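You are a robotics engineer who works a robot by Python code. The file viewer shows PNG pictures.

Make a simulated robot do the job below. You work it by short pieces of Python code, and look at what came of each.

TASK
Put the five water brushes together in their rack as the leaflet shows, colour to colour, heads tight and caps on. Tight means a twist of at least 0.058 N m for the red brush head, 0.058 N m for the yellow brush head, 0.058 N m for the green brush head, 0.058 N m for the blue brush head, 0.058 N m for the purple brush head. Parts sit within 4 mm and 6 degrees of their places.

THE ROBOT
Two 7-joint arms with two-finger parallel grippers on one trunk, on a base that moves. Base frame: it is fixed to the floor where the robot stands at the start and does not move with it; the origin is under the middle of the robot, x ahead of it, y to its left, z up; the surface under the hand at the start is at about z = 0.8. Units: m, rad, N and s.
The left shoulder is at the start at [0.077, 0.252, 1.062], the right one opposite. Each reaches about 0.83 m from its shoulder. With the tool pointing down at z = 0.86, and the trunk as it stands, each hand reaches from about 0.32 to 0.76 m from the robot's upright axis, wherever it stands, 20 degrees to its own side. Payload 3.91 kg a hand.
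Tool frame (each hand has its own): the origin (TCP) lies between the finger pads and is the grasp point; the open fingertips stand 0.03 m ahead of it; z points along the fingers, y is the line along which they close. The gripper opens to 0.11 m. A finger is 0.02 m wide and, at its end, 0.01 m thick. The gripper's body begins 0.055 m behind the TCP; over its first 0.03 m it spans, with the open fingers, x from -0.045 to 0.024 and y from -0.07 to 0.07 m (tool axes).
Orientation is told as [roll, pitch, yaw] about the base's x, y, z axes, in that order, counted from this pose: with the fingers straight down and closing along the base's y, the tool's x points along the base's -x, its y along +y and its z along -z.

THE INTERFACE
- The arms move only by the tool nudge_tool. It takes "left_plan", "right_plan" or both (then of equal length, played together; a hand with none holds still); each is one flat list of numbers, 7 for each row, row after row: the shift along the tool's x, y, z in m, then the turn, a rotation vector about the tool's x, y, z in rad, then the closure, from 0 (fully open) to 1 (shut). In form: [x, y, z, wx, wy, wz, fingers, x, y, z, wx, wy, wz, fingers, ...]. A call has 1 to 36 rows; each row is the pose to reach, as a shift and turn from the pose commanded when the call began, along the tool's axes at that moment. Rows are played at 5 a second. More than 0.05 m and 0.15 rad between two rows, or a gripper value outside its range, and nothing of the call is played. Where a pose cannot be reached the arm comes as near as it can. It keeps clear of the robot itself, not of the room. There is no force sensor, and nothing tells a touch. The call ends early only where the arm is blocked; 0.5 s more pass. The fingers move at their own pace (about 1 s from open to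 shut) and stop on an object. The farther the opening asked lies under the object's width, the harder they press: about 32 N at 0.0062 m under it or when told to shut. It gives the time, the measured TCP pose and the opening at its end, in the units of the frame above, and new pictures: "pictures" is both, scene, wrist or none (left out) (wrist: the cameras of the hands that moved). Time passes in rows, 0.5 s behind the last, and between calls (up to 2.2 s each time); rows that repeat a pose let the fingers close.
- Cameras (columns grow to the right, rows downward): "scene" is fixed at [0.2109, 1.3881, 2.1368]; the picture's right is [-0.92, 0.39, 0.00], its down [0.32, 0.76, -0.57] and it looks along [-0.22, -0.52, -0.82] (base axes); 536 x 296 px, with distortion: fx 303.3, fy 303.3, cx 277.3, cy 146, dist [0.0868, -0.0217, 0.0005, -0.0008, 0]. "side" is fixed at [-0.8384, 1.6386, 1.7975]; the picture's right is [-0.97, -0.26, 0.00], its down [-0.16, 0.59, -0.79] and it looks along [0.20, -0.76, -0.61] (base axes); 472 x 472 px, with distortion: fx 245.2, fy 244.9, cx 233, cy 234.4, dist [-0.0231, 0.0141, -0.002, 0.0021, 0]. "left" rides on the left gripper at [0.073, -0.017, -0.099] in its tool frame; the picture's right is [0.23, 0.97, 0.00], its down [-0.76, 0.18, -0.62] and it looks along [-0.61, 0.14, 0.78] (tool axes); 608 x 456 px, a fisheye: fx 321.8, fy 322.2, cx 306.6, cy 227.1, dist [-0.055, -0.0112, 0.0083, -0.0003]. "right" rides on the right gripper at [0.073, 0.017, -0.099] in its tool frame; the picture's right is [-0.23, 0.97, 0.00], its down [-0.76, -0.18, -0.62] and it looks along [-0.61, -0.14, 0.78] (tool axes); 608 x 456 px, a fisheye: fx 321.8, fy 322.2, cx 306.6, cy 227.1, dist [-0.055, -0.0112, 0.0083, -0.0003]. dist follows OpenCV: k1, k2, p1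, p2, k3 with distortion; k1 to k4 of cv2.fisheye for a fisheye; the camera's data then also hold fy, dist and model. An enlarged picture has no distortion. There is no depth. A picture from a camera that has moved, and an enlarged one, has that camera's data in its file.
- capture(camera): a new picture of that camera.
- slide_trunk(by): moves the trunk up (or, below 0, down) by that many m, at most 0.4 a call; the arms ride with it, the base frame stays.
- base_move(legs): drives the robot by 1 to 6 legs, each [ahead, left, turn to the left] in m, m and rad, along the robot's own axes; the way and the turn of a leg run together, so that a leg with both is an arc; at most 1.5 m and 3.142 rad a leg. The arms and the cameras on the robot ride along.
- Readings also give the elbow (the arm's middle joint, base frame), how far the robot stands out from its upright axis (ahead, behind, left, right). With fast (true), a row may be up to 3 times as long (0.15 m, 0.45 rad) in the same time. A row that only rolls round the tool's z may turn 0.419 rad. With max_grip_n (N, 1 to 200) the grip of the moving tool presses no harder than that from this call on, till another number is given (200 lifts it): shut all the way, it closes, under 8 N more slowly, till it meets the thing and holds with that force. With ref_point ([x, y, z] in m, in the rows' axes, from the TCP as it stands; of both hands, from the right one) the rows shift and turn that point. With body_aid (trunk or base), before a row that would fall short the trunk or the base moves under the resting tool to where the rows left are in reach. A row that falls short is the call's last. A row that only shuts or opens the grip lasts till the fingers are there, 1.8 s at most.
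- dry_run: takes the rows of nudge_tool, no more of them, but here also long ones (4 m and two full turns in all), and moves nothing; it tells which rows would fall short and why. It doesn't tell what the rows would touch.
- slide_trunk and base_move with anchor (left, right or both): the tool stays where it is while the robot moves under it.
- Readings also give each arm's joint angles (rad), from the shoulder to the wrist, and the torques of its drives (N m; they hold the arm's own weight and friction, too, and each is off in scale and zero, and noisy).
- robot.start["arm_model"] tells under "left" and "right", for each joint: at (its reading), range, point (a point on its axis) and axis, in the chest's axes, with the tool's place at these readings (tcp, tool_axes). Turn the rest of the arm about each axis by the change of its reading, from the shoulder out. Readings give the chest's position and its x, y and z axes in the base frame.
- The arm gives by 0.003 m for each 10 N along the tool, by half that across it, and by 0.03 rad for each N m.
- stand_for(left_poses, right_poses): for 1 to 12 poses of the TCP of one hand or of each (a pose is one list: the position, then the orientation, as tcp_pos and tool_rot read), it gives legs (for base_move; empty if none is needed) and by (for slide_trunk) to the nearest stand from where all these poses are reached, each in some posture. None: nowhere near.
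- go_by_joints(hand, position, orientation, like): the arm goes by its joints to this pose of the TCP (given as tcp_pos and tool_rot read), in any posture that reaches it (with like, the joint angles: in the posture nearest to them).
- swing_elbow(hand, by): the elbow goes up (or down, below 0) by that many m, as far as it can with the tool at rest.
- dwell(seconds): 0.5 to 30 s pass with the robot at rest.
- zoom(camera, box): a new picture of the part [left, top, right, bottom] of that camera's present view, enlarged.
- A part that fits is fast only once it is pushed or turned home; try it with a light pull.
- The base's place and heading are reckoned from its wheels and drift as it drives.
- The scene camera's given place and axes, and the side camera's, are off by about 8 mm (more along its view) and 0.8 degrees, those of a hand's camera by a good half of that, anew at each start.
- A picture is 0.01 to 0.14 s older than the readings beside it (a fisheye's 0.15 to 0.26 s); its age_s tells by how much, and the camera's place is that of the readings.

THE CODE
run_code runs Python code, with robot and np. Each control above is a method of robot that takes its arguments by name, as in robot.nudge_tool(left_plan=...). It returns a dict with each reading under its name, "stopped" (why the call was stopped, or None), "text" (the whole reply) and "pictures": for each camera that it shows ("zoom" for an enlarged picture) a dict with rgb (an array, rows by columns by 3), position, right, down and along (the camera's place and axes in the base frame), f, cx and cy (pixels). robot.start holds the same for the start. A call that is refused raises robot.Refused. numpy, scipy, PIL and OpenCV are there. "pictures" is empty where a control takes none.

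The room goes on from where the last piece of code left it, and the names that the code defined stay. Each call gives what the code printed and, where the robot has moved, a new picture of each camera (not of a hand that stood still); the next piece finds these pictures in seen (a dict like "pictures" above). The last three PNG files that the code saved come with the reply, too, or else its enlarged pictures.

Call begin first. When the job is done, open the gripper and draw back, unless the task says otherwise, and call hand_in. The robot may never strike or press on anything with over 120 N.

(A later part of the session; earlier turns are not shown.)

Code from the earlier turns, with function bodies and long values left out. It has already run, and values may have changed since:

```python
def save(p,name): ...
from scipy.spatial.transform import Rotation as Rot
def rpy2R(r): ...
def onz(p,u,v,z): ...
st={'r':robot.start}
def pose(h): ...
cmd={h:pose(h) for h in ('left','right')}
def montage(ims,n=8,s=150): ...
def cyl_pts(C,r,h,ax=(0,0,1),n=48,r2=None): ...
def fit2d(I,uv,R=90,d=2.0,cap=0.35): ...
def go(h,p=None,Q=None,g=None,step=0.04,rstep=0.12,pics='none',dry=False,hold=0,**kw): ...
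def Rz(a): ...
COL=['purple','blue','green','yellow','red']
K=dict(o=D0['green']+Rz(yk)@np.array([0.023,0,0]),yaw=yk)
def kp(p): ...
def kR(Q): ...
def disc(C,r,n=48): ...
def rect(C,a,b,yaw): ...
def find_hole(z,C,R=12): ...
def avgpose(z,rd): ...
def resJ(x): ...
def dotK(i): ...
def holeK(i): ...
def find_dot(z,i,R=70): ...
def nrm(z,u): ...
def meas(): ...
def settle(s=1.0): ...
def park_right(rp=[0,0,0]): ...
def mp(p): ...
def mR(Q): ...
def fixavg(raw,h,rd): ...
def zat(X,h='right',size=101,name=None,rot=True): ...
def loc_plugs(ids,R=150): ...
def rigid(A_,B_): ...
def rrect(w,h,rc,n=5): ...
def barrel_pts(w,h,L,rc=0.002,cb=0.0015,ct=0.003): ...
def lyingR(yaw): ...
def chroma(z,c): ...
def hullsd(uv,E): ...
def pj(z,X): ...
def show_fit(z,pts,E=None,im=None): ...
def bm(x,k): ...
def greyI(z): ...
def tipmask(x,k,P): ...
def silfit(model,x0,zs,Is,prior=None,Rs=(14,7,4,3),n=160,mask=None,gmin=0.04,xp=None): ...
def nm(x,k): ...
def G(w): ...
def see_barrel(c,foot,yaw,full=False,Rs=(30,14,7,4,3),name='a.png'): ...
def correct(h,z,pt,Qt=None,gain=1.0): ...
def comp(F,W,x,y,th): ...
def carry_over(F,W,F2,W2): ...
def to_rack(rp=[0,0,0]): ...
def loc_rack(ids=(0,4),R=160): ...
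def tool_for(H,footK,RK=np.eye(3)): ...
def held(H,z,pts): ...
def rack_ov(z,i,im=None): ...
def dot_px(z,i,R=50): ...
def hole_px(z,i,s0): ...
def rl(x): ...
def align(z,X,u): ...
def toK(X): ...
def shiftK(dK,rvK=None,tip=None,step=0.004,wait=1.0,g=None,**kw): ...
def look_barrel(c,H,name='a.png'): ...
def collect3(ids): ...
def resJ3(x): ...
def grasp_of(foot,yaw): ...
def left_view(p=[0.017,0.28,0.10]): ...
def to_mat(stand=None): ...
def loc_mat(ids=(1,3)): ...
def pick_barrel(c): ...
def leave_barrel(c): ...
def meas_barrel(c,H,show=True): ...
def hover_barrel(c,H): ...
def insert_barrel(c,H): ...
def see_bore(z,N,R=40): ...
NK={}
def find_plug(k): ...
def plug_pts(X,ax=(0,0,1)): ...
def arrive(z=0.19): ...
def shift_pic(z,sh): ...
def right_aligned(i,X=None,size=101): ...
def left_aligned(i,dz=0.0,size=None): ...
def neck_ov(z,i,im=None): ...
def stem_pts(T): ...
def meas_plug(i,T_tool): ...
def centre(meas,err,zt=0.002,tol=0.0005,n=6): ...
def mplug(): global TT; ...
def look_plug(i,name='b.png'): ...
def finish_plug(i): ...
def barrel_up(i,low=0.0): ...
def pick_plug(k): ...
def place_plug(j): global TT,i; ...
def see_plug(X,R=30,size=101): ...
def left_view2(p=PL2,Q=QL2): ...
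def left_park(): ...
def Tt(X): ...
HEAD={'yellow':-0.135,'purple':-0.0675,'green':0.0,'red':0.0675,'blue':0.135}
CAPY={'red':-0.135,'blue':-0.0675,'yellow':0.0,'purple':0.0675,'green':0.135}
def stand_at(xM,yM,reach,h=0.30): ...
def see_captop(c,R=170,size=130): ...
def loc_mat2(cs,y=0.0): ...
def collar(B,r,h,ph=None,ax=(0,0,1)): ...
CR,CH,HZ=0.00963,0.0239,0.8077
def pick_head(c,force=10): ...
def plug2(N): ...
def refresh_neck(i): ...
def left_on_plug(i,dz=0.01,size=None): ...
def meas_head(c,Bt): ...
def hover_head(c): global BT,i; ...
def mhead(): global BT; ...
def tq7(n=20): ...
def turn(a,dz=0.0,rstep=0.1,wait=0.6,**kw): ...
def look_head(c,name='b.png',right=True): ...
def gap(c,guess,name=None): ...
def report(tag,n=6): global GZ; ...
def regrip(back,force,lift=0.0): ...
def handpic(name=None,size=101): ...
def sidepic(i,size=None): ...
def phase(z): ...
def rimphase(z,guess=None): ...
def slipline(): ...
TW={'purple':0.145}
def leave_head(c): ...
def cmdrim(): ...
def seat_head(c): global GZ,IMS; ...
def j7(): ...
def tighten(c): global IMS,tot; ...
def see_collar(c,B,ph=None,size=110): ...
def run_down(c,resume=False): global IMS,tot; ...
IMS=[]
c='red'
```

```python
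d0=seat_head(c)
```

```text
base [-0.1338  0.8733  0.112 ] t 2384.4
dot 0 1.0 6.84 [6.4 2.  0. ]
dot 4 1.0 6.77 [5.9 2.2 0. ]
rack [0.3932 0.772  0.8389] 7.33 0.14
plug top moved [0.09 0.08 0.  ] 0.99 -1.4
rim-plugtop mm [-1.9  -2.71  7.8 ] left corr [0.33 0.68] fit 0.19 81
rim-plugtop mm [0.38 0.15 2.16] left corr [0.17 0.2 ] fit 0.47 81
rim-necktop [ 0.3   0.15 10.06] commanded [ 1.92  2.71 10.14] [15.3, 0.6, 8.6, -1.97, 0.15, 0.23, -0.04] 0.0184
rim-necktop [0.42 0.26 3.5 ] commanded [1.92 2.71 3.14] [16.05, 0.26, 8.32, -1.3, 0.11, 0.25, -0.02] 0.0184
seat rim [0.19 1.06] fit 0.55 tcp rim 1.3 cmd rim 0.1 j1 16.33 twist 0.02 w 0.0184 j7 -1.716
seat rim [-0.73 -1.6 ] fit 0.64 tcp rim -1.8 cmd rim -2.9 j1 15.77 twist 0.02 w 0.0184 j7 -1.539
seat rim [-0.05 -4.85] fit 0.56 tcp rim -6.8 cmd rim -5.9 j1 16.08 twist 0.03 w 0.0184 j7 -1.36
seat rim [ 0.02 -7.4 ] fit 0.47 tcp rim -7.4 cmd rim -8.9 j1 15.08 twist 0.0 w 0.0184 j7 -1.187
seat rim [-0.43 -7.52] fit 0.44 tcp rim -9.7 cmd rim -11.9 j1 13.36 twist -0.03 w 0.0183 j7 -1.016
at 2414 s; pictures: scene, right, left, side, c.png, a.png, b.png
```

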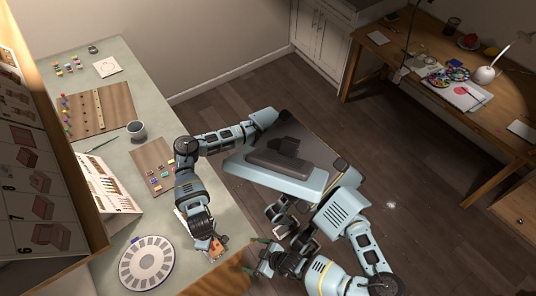

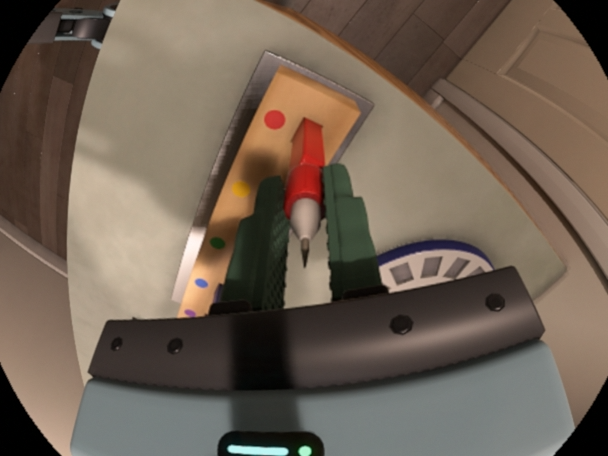

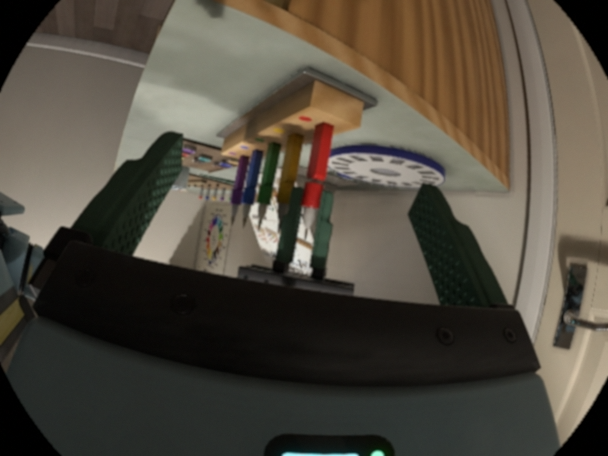

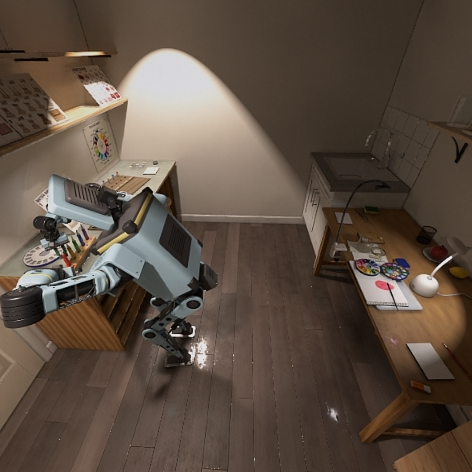

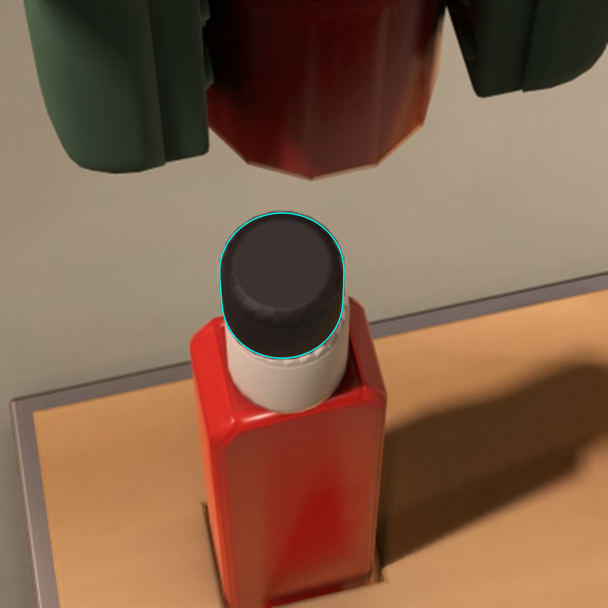

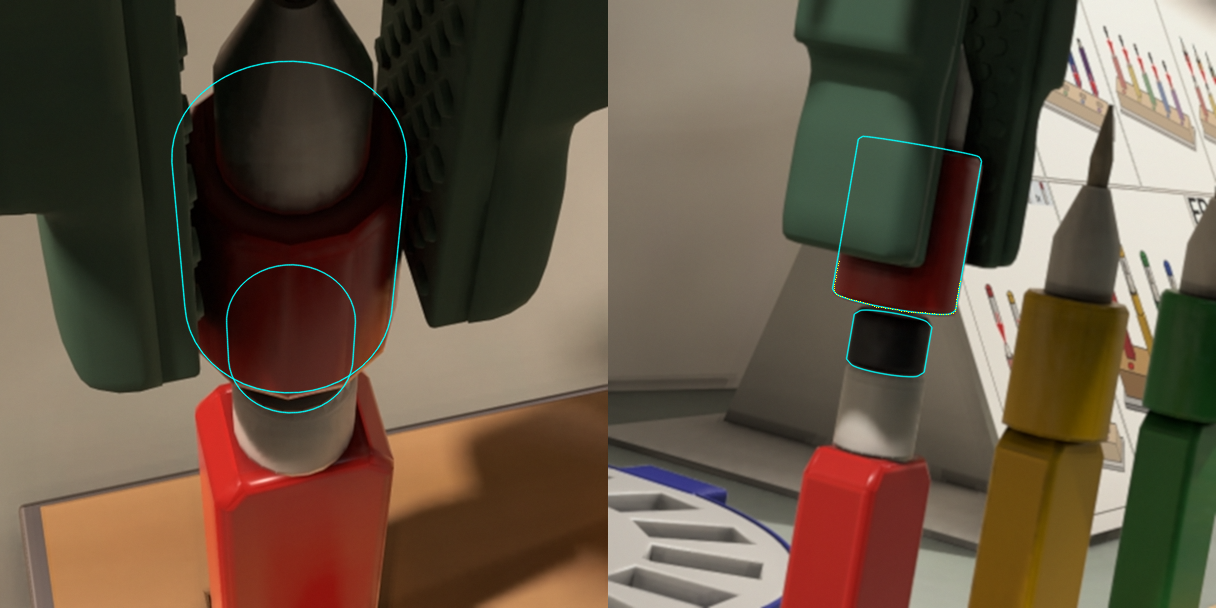

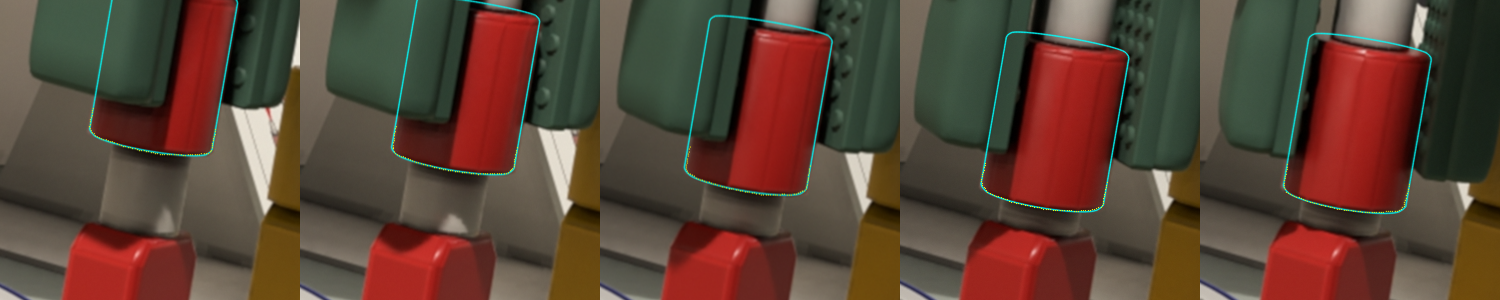

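```python
run_down(c); IMS=[]; GZ=-0.012; report('check',20); save(montage(IMS,1,500),'b.png')
```

```text
50 0.003 4 slip 0.0 j1 13.06 | 100 -0.002 4 slip 0.0 j1 13.84 | 150 -0.005 4 slip 0.0 j1 13.97 | 200 0.028 4 slip 0.0 j1 13.25 | after first stroke rim [-0.  -8.3] fit 0.57 tcp rim -10.3 cmd rim -12.6 j1 12.79 twist -0.02 w 0.0183 j7 2.382
regrip w 0.019 j7 -2.224
250 0.005 4 slip 0.0 j1 16.74 | 300 0.008 4 slip 0.0 j1 15.93 | 350 0.01 4 slip 0.0 j1 15.92 | 400 -0.032 4 slip 0.0 j1 15.54 | 450 0.005 4 slip 0.0 j1 14.88 | 488 -0.003 4 slip 0.0 j1 15.15 | regrip w 0.0191 j7 -2.426
538 0.025 4 slip 0.0 j1 16.21 | 588 0.012 4 slip 0.0 j1 16.42 | 638 -0.008 4 slip 0.0 j1 15.84 | 688 0.023 4 slip 0.0 j1 15.84 | 738 0.01 4 slip 0.0 j1 16.04 | 788 0.005 14 slip 0.0 j1 15.19 | regrip w 0.0194 j7 -2.433
838 -0.02 4 slip 0.0 j1 16.45 | 888 0.015 4 slip 0.0 j1 16.03 | 938 -0.015 4 slip -1.5 j1 15.71 | 988 0.004 14 slip -0.5 j1 14.4 | 1038 -0.008 4 slip -1.5 j1 15.49 | 1087 0.02 4 slip 0.5 j1 15.69 | regrip w 0.0188 j7 -2.44
1137 -0.008 4 slip 14.5 j1 15.52 | 
check rim [  0.04 -13.26] fit 0.33 tcp rim -14.4 cmd rim -13.8 j1 15.71 twist 0.028 w 0.0194 j7 -1.578
at 2584 s; pictures: scene, right, side, b.png
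```

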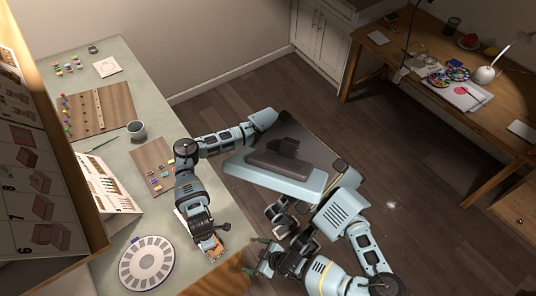

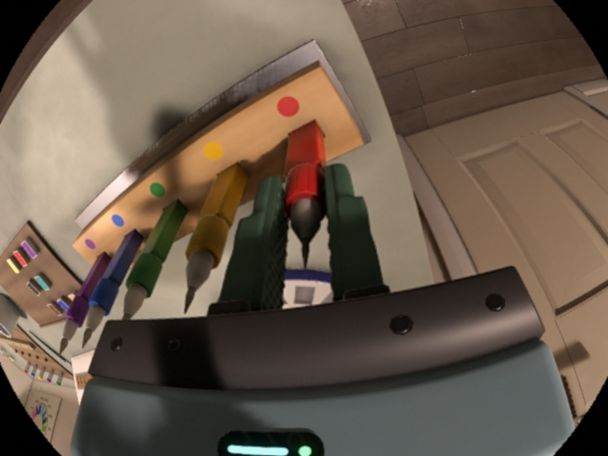

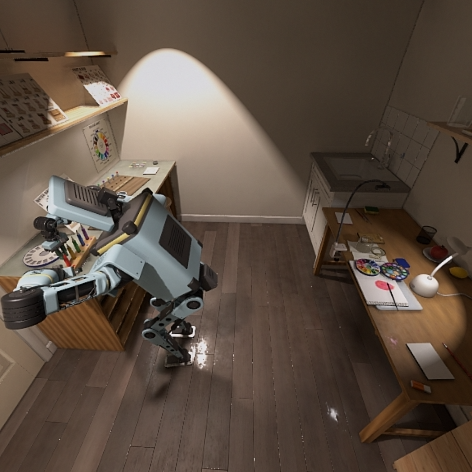

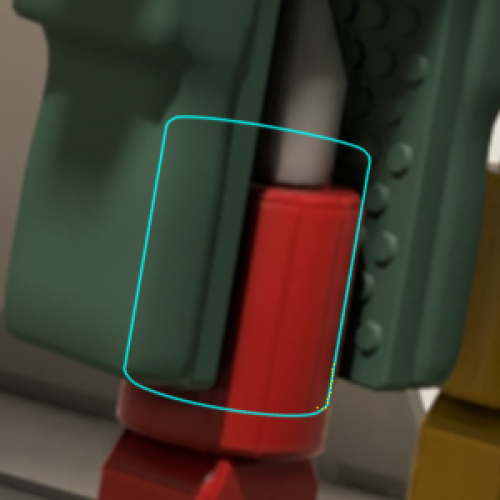

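```python
tighten(c); print(TW); leave_head(c)
```

```text
1149 0.035 8 slip 0.0 | 1161 0.032 8 slip 2.0 | 1173 0.066 8 slip 0.0 | 1180 0.071 25 slip 0.0 | 1187 0.073 25 slip 3.0 | 1194 0.079 25 slip 6.5 | 1201 0.081 25 slip 6.5 | 1208 0.056 8 slip 8.5 | 1215 0.122 25 slip 5.0 | 
{'purple': 0.145, 'blue': np.float64(0.142), 'green': np.float64(0.172), 'yellow': np.float64(0.111), 'red': np.float64(0.122)}
j7 -1.901
at 2706 s; pictures: scene, right, side, c.png
```

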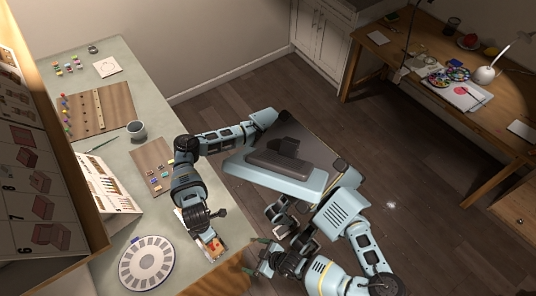

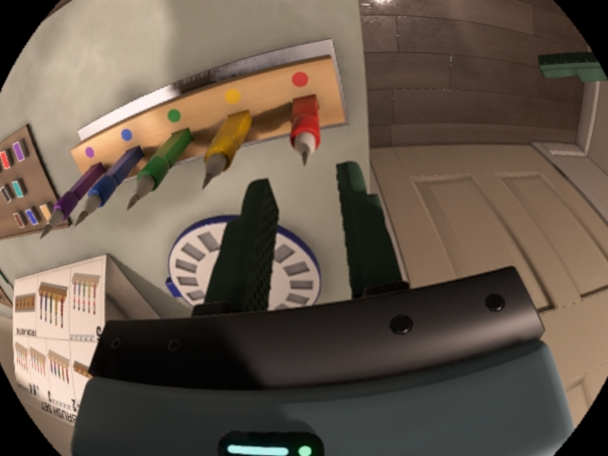

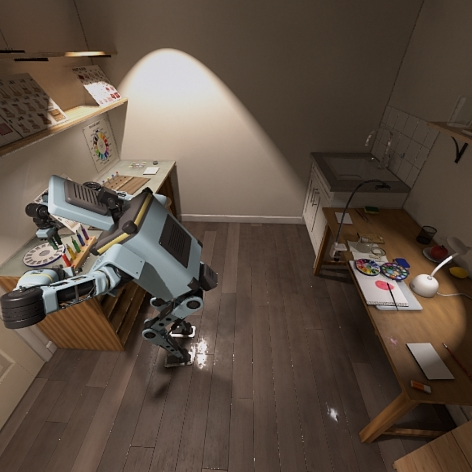

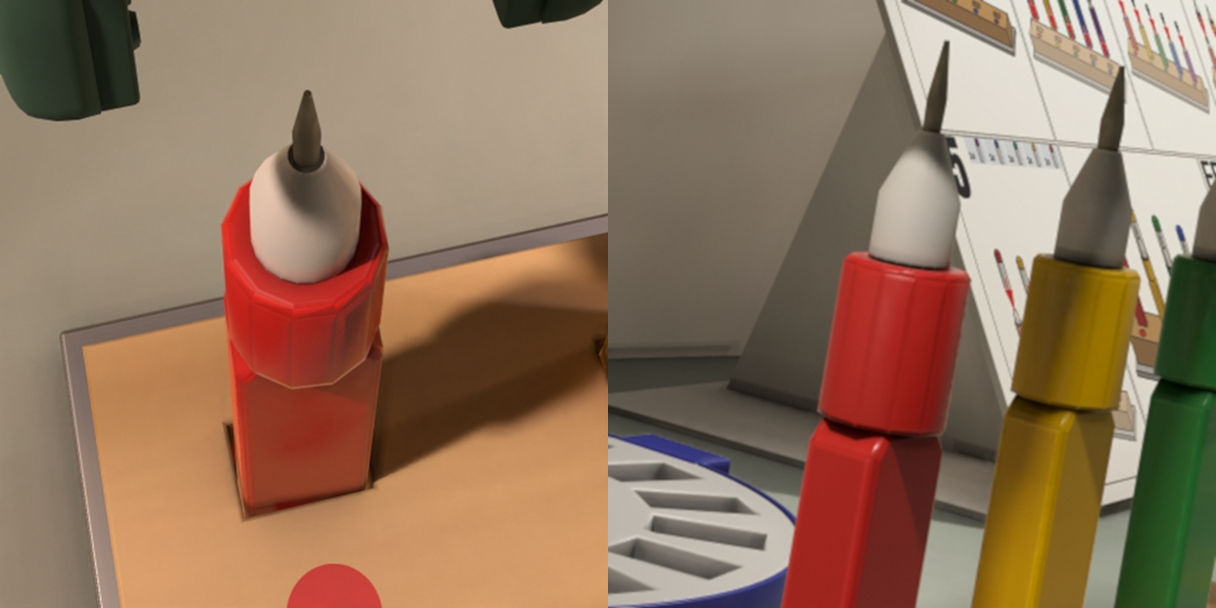

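```python
c='purple'; i=0
to_mat(stand_at(0.1484,CAPY[c],0.61)); loc_mat2(('yellow','green'),0.07)
CB=lambda c: mp([0.1484,CAPY[c],0.8082])
for zz in (0.865,0.93,0.98):
    print(zz,go('right',mp([0.1484,CAPY[c],zz]),mR(rpy2R([0,0,0])),dry=True)[:200])
print(st['r']['text'][-900:])
z=zat(CB(c)+[0,0,0.027],size=101,name='a.png')
```

```text
stand [0.082 0.067 0.   ]
base [-0.009   0.0735  0.108 ] t 2720.4
cap yellow [-21.5 -12.7   0. ] 0.89 1.9
cap green [-19.5 -13.    0. ] 0.84 -1.2
mat shift [-21.1 -10.4] -0.87
0.865 every row is in reach
0.93 every row is in reach
0.98 every row is in reach
t: 2723.0
left_tcp_pos: [0.2882, 0.4057, 1.1014]
left_tool_rot: [-0.004, 0.002, 0.283]
left_grip_width: 0.1102
left_joint angles: [0.525, 2.176, 0.614, 2.185, 2.375, -1.6, 1.012]
left_joint torques: [6.69, 7.74, 4.83, -4.97, 0.05, 0.01, 0.08]
left_elbow: [0.0449, 0.5966, 1.2616]
right_tcp_pos: [0.5668, -0.114, 1.001]
right_tool_rot: [0.0, -0.351, -0.153]
right_grip_width: 0.1099
right_joint angles: [2.388, 0.829, -1.52, 1.862, -1.681, 1.649, -1.868]
right_joint torques: [14.04, -1.46, 7.51, -1.22, -0.21, 0.12, 0.02]
right_elbow: [0.3589, -0.3708, 1.1219]
trunk travel left (down, up): [-0.323, 0.192]
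robot x, y, heading: [-0.009, 0.0734, 0.108]
stands out: [0.588, 0.312, 0.595, 0.545]
chest position: [0.0523, 0.0782, 1.0684]
chest axes: [[0.8381, 0.0904, -0.5379], [-0.1072, 0.9942, 0.0], [0.5348, 0.0577, 0.843]]
at 2723 s; pictures: scene, right, left, side, a.png
```

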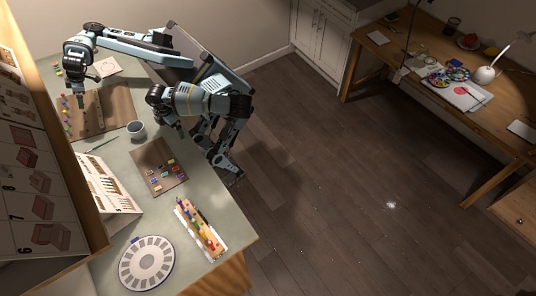

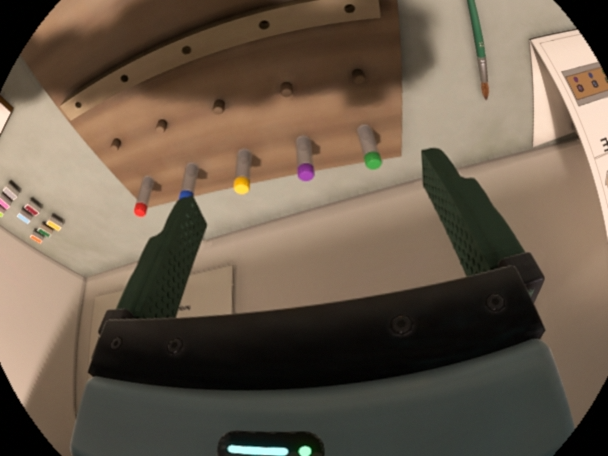

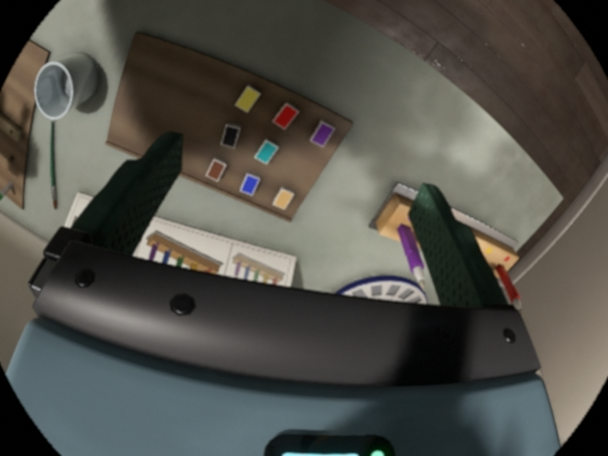

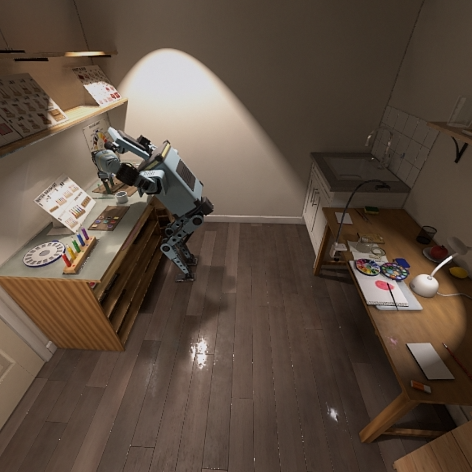

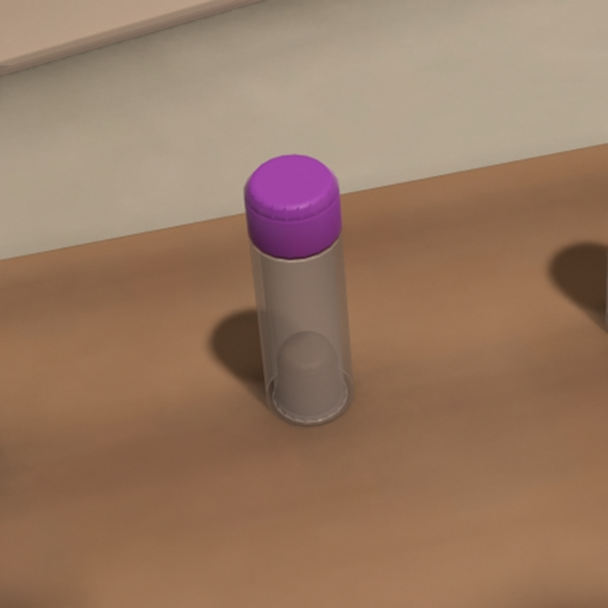

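```python
B=CB(c); Qd=mR(rpy2R([0,0,0])); ZS=[]
z=zat(B+[0,0,0.027],size=101); ZS.append(z)
go('right',g=G(0.036)); go('right',mp([0.10,CAPY[c],0.96]),Qd); settle(); ZS.append(zat(B+[0,0,0.027],size=110))
go('right',B+[0,0,0.125],Qd); go('right',B+[0,0,0.10],Qd); settle(); ZS.append(zat(B+[0,0,0.03],size=120))
def captop(T,r=0.008,h=0.0112,ax=(0,0,1),bev=0.0015):
    ax=np.array(ax,float); ax=ax/np.linalg.norm(ax)
    return np.vstack([cyl_pts(T-ax*(h+bev)/2,r,h-bev,ax),cyl_pts(T-ax*h/2,r-0.3*bev,h-0.0,ax,r2=r-bev),cyl_pts(T-ax*(h+0.3*bev)/2,r-0.3*bev,h-0.3*bev,ax)])
T0=B+[0,0,0.0532]
ims=[show_fit(z,cyl_pts(B+[0,0,0.021],0.008,0.042),im=show_fit(z,captop(T0)))[::-1,::-1] for z in ZS]
save(np.hstack(ims),'a.png')
```

```text
at 2730 s; pictures: scene, right, side, a.png
```

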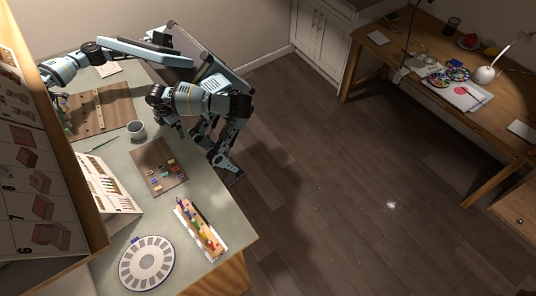

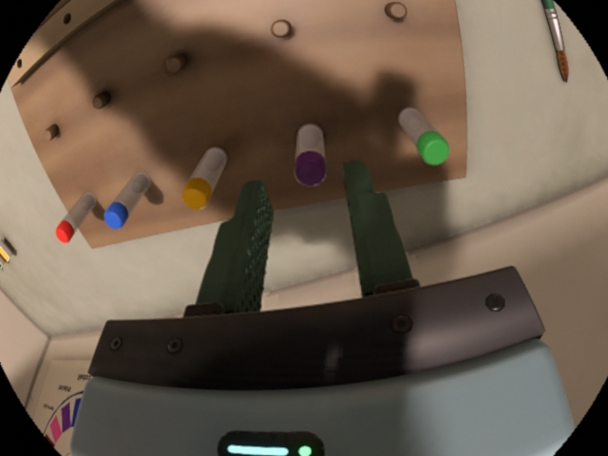

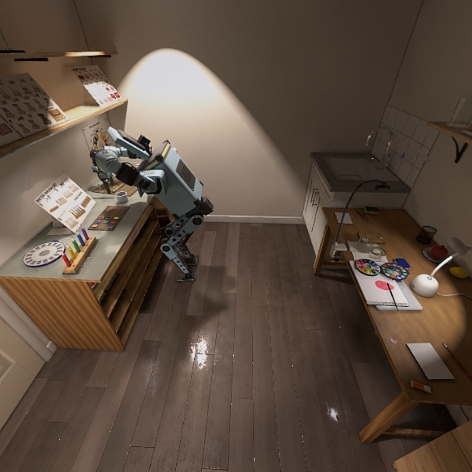

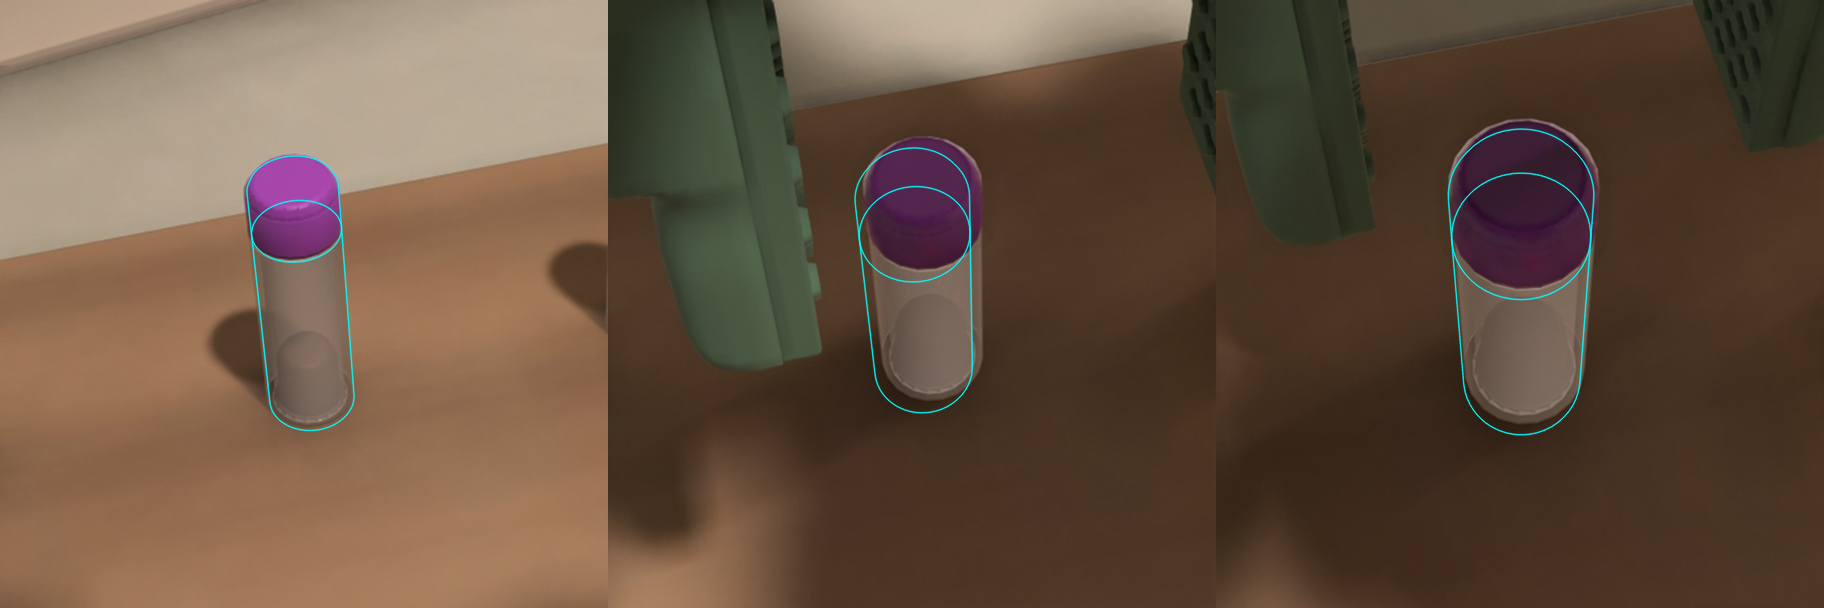

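```python
Is=[chroma(z,c) for z in ZS]
for k,z in enumerate(ZS):
    x,e,Es=silfit(lambda x,k:captop(np.r_[x[:2],T0[2]],x[2],x[3]),np.r_[T0[:2],0.0082,0.011],[z],[Is[k]],Rs=(18,10,5,3))
    print(k,((x[:2]-T0[:2])*1000).round(2),(x[2:]*1000).round(2),round(e,2),len(Es[0]))
x,e,Es=silfit(lambda x,k:captop(x[:3],x[3],x[4]),np.r_[T0,0.0082,0.011],ZS,Is,Rs=(18,10,5,3)); print(((x[:3]-T0)*1000).round(2),x[3:]*1000,e)
T=x[:3]
save(np.hstack([show_fit(z,cyl_pts(T-[0,0,0.0315],x[3],0.041),im=show_fit(z,captop(T,x[3],x[4]),E))[::-1,::-1] for z,E in zip(ZS,Es)]),'a.png')
```

```text
0 [0.04 0.14] [ 8.16 10.2 ] 0.26 160
1 [ 0.68 -1.85] [8.36 8.93] 0.39 160
2 [ 0.43 -0.53] [8.3  8.52] 0.38 160
[ 1.27 -0.84 -1.5 ] [8.3695 8.8528] 1.2075766458249575
at 2730 s; pictures: a.png
```

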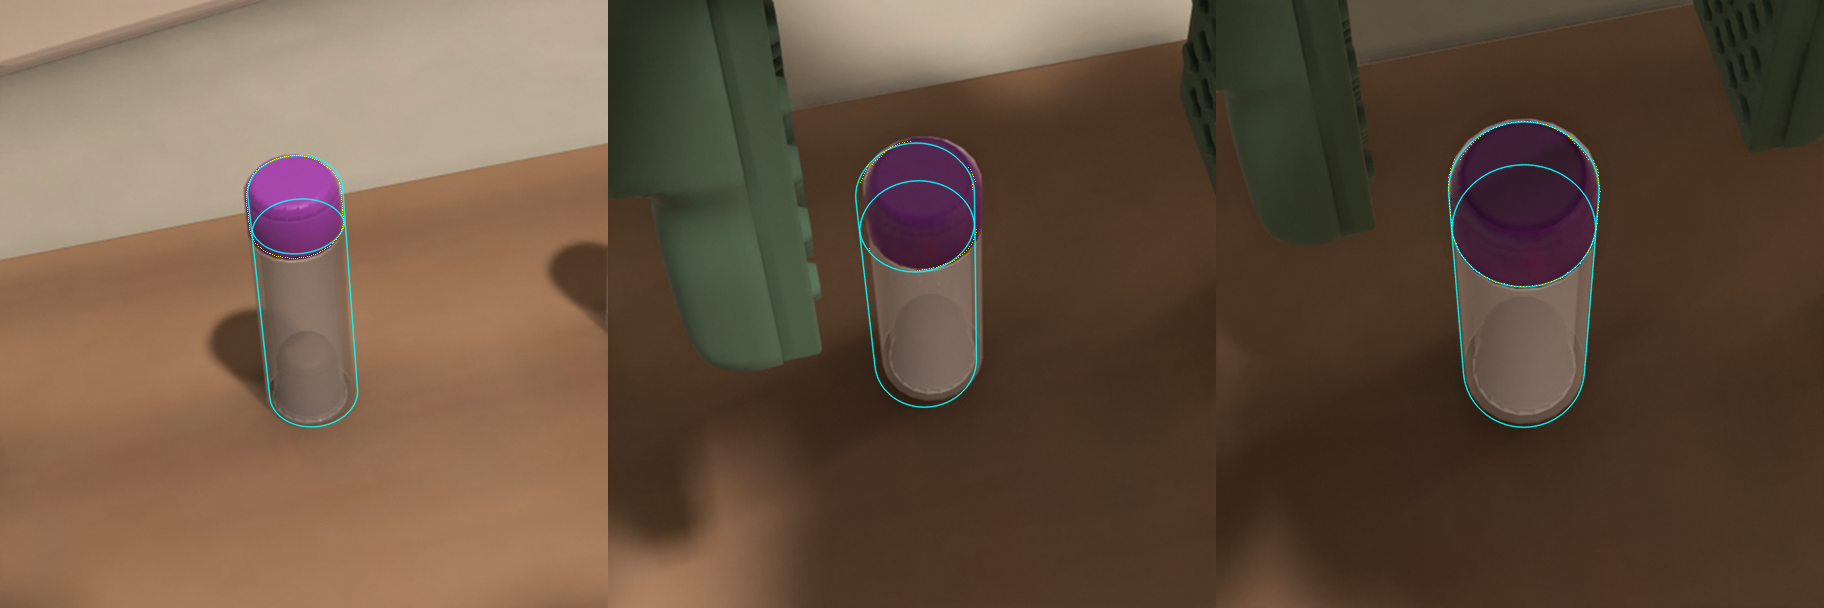

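```python
KR=0.0083; KH=0.0100; KL=0.0515; KZ=0.8600
def ctop(T,ax=(0,0,1)): return captop(T,KR,KH,ax,bev=0.002)
def see_cap(c,T,size=120,R=50):
    z=zat(T-[0,0,0.018],size=size); I=chroma(z,c)
    s,scl,sc,P=fit2d(I,pj(z,ctop(T)),R=R,cap=0.25); T1=onz(z,*(pj(z,T)[0]+s),T[2])
    mod=lambda x,k: ctop(np.r_[x[:2],T[2]])
    x,e,Es=silfit(mod,T1[:2],[z],[I],Rs=(7,4,3),gmin=0.05); Tn=np.r_[x[:2],T[2]]
    save(show_fit(z,cyl_pts(Tn-[0,0,KL/2+0.005],KR,KL-0.01),im=show_fit(z,mod(x,0),Es[0]))[::-1,::-1].copy(),'a.png')
    print(c,'cap seen',((Tn-T)*1000).round(1),'fit',round(e,2),round(sc,2),round(scl,1)); assert e<2.0 and np.abs(Tn-T).max()<0.005
    return Tn,z
GC=np.array([0,0,-0.002])
def approach_cap(c,hover=True):
    T=mp([0.1484,CAPY[c],KZ]); Qd=mR(rpy2R([0,0,0]))
    if hover:
        for dz in (0.075,GC[2]):
            d=go('right',T+[0,0,dz],Qd,dry=True); assert d.startswith('every'),d
        go('right',g=G(0.036)); go('right',T+[0,0,0.075],Qd); go('right',T+[0,0,0.048],Qd); settle()
    T,z=see_cap(c,T)
    p,Q=correct('right',z,T+[0,0,0.048],Qd); go('right',p,Q); go('right',p+[0,0,GC[2]+0.008-0.048],Q,step=0.012); settle()
    for it in range(5):
        T,z=see_cap(c,T,150); d=T+GC-z['tcp']; er=Rot.from_matrix(Qd@z['Q'].T).as_rotvec(); print('  to go',(d*1000).round(2),np.degrees(er).round(2))
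        if it and np.abs(d[:2]).max()<0.0007 and abs(d[2])<0.0012: break
        p,Q=correct('right',z,T+GC,None,gain=1 if it==0 else 0.7); go('right',p,Q,step=0.005); settle()
    assert np.abs(d).max()<0.0015
    return dict(T=z['Q'].T@(T-z['tcp']),a=z['Q'].T@np.array([0,0,1.]))
CC=approach_cap(c,hover=False); print(CC)
```

```text
purple cap seen [ 1.6 -1.   0. ] fit 0.95 0.9 -1.2
purple cap seen [-0.1  0.7  0. ] fit 0.6 0.85 -0.9
  to go [-1.87 -0.89 -9.22] [ 0.04 -0.09 -0.13]
purple cap seen [-0.5 -1.1  0. ] fit 0.6 0.79 -0.9
  to go [ 0.14 -0.23  0.45] [ 0.05 -0.11 -0.15]
{'T': array([-0.0002, -0.0002, -0.0024]), 'a': array([ 0.0017, -0.0011, -1.    ])}
at 2735 s; pictures: scene, right, side, a.png
```

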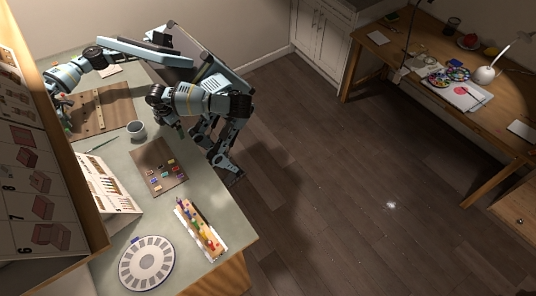

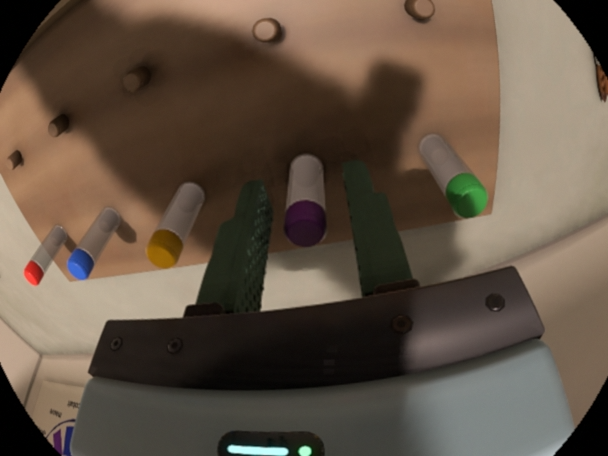

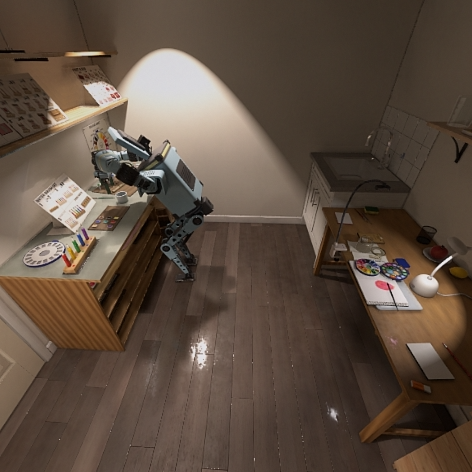

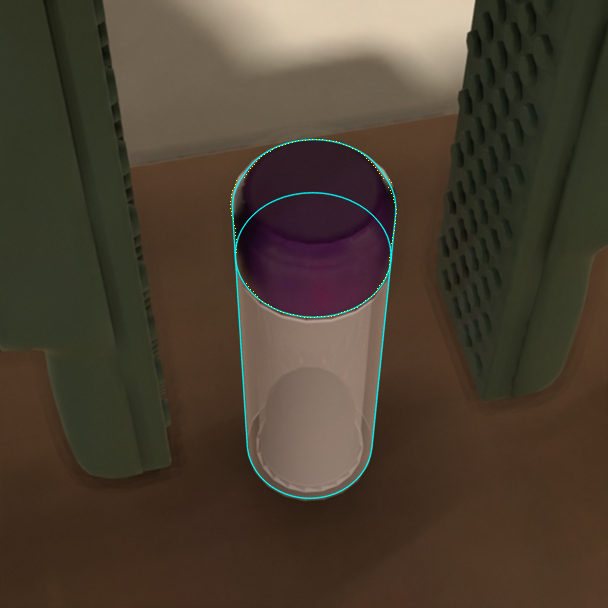

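```python
def capmodel(z,T=None,a=None):
    T=z['tcp']+z['Q']@(CC['T']*[1,0,1] if T is None else T); a=z['Q']@(np.array([CC['a'][0],0,-1.]) if a is None else a); a=a/np.linalg.norm(a)
    return T,a
def show_cap(z,T,a,im=None):
    return show_fit(z,cyl_pts(T-a*(KL/2+0.005),KR,KL-0.01,a),im=show_fit(z,ctop(T,a),im=im))
def lift_cap(force=10):
    go('right',g=1.0,max_grip_n=force); settle(); w=st['r']['right_grip_width']; assert 0.0135<w<0.018,w
    p,Q=pose('right'); z0=zat(p+Q@[0,0,0.016],size=150)
    go('right',cmd['right'][0]+[0,0,0.028],step=0.004); go('right',cmd['right'][0]+[0,0,0.06],step=0.02); settle(0.8); print('w',w,st['r']['right_grip_width'])
    p,Q=pose('right'); z=zat(p+Q@[0,0,0.016],size=150)
    save(np.hstack([show_cap(q,*capmodel(q))[::-1,::-1] for q in (z0,z)]),'b.png')
lift_cap()
```

```text
w 0.0166 0.0166
at 2741 s; pictures: scene, right, side, b.png
```

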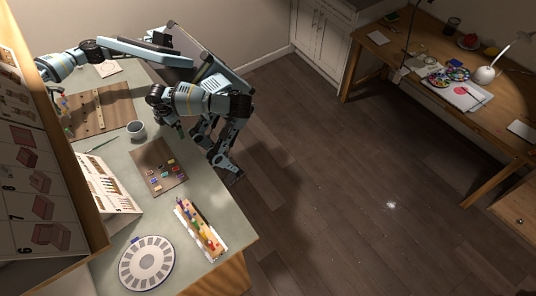

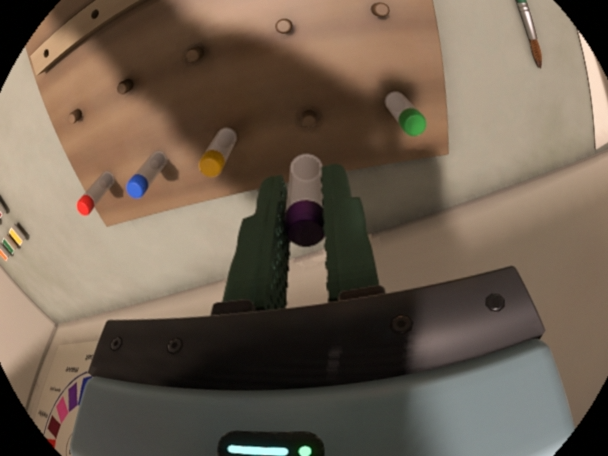

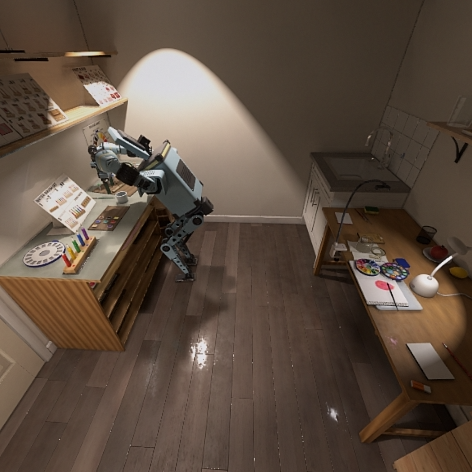

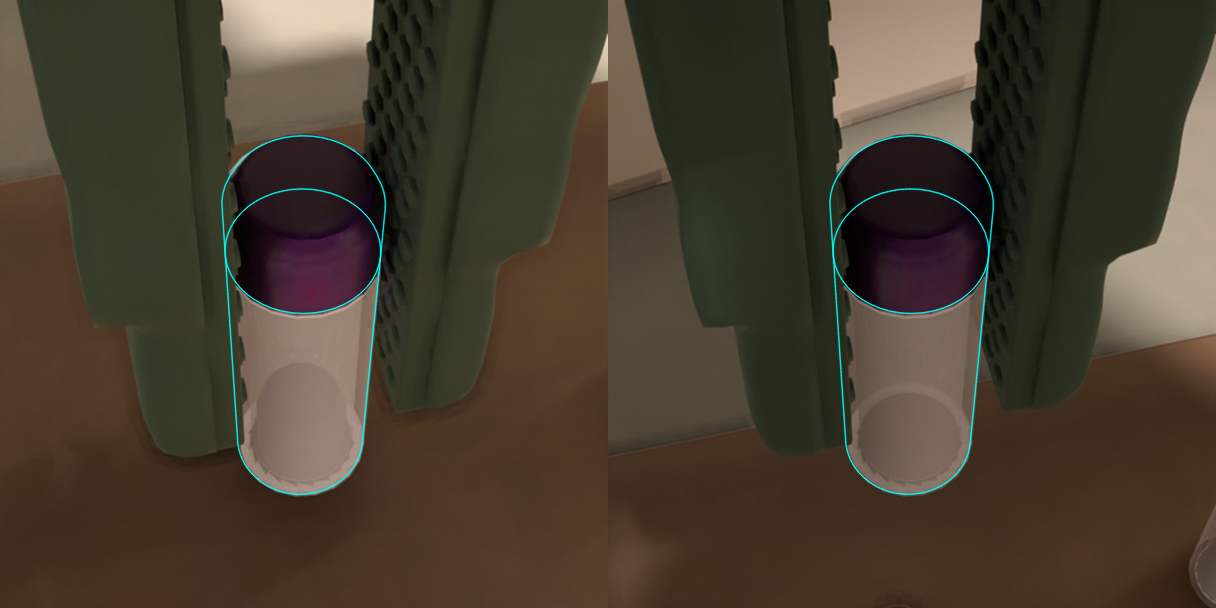

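```python
arrive(0.22); Qd=kR(rpy2R([0,0,0])); BT=CC['T']*[1,0,1]+[0,0,KL]; print(BT)
go('right',kp([NK[i][0],NK[i][1],0.22]),Qd); go('right',kp([NK[i][0],NK[i][1],0.135+BT[2]]),Qd,step=0.02); settle()
HB=lambda i: NK[i]-[0,0,0.0128]
X=kp(HB(i)+[0,0,0.04])
zr=right_aligned(i,X,120); zl=zat(X+[0,0,0.015],'left',size=101)
def headpts(B,ax=(0,0,1)):
    ax=np.array(ax,float)
    return [collar(B,CR-0.0002,CH,ax=ax),np.vstack([cyl_pts(B+ax*0.02875,0.0063,0.0095,ax),cyl_pts(B+ax*0.03875,0.0063,0.0105,ax,r2=0.003)]),cyl_pts(B+ax*0.053,0.002,0.018,ax,r2=0.0003)]
def show_all(z,L,im=None):
    for P in L: im=show_fit(z,P,im=im)
    return im
T,a=capmodel(zr)
save(np.hstack([show_cap(q,T,a,show_all(q,headpts(kp(HB(i)))))[::-1,::-1] for q in (zr,zl)]),'a.png')
save(np.hstack([q['rgb'][::-1,::-1] for q in (zr,zl)]),'b.png')
```

```text
base [-0.1386  0.8818  0.093 ] t 2751.3
dot 0 1.0 6.84 [ 4.6 -0.6  0. ]
dot 4 0.99 6.78 [ 5.7 -0.   0. ]
rack [0.3918 0.7635 0.8389] 6.19 0.25
[-0.0002  0.      0.0491]
at 2761 s; pictures: scene, right, left, side, a.png, b.png
```

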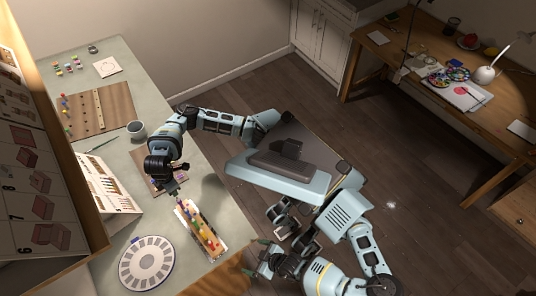

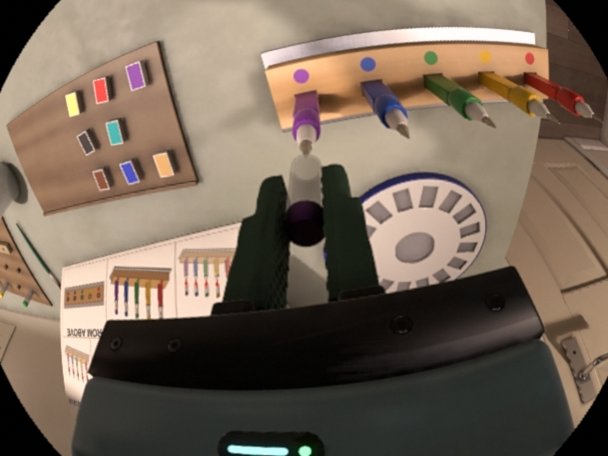

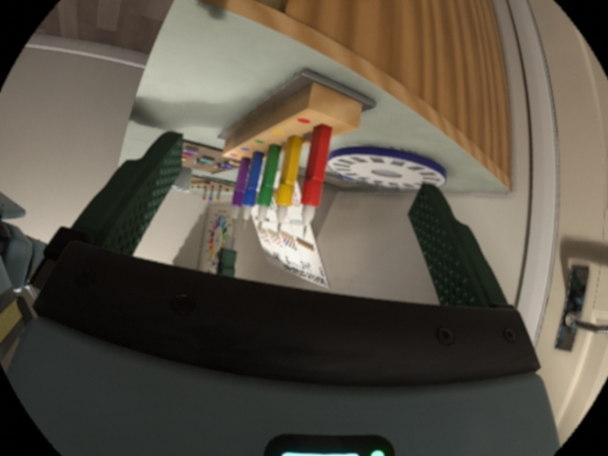

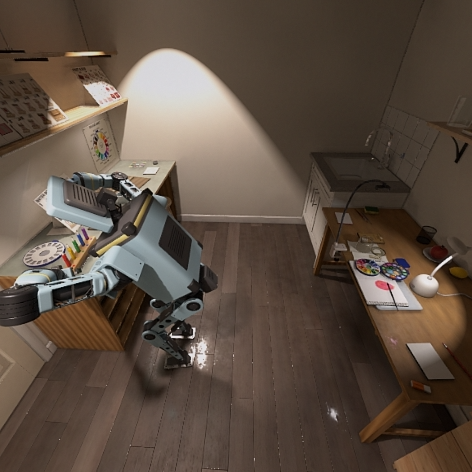

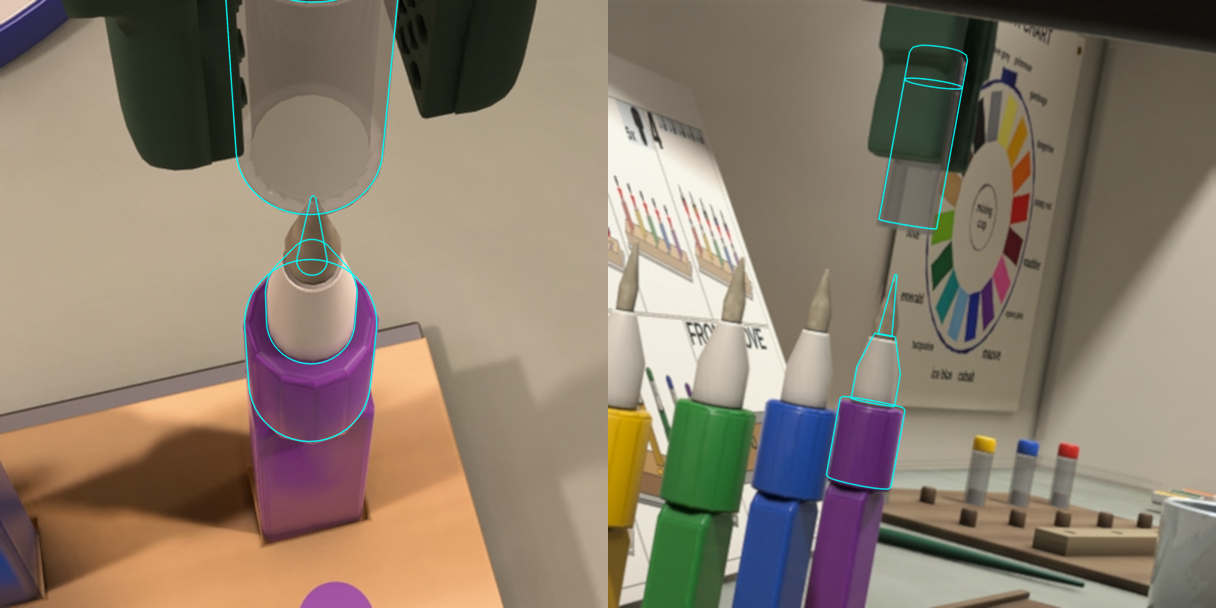

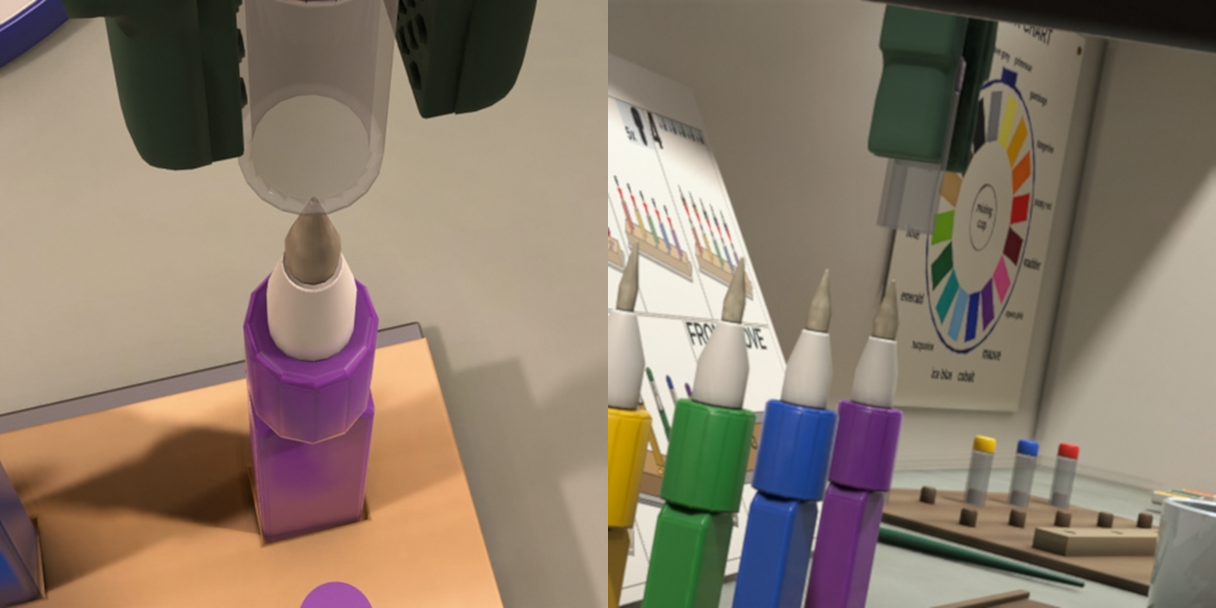

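```python
CTOP=CH  # collar top above its bottom
def meas_cap(c,name='a.png',szl=None):
    i=COL.index(c); B0=kp(HB(i)); zr=zat(B0+[0,0,0.028],size=120); I=chroma(zr,c)
    mod=lambda x,k: collar(np.r_[x[:2],B0[2]],CR-0.0002,CH)
    def mask(x,k,P):
        u=pj(zr,[np.r_[x[:2],B0[2]+h] for h in (0,0.016)]); return (P-u[1])@(u[0]-u[1])>0
    # the lower rim shows as a thin bright line against the barrel; the sides and the upper part show against the bench
    s,scl,sc,P=fit2d(I,pj(zr,mod(B0,0)),R=24,cap=0.25); B1=onz(zr,*(pj(zr,B0)[0]+s),B0[2])
    x,e,Es=silfit(mod,B1[:2],[zr],[I],Rs=(7,4,3),gmin=0.04,prior=[0.003,0.003]); B=np.r_[x[:2],B0[2]]
    T,a=capmodel(zr); rim=T-a*KL; err=(rim-B-[0,0,CTOP])@Rz(K['yaw'])
    zl=zat(B0+[0,0,0.036],'left',size=szl or [62,66,74,86,100][i]); Il=chroma(zl,c)
    s2,scl2,sc2,P2=fit2d(Il,pj(zl,collar(B,CR-0.0002,CH)),R=24,cap=0.25); zl=align(zl,B+[0,0,CH/2],pj(zl,B+[0,0,CH/2])[0]+s2)
    print('rim-collartop',(err*1000).round(2),'collar moved',((B-B0)@Rz(K['yaw'])*1000).round(1),'fit',round(e,2),'tilt',np.degrees(a[:2]@Rz(K['yaw'])[:2,:2]).round(2),'left shift',(zl['shift']@Rz(K['yaw'])*1000).round(1),'j1',st['r']['right_joint torques'][0],'w',st['r']['right_grip_width'])
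    ims=[show_cap(zr,T,a,show_fit(zr,mod(x,0),Es[0]))[::-1,::-1],show_cap(zl,T,a,show_fit(zl,collar(B,CR-0.0002,CH)))[::-1,::-1],zl['rgb'][::-1,::-1]]
    save(np.hstack(ims),name); MC.update(zr=zr,zl=zl,B=B)
    return err
MC={}
err=meas_cap(c,'a.png')
assert np.abs(err[:2]).max()<0.003
shiftK([-err[0],-err[1],0],wait=0.5); shiftK([0,0,0.020-err[2]],step=0.005)
err=meas_cap(c,'b.png')
```

```text
rim-collartop [-1.05  0.91 53.33] collar moved [ 0.  -1.9  0. ] fit 1.01 tilt [-0.08 -0.  ] left shift [-0.3 -0.2  0.8] j1 13.21 w 0.0166
rim-collartop [ 0.52 -0.1  20.33] collar moved [ 0.6 -2.4  0. ] fit 1.05 tilt [-0.07  0.03] left shift [ 0.1 -0.   0.7] j1 13.24 w 0.0166
at 2764 s; pictures: scene, right, side, a.png, b.png
```

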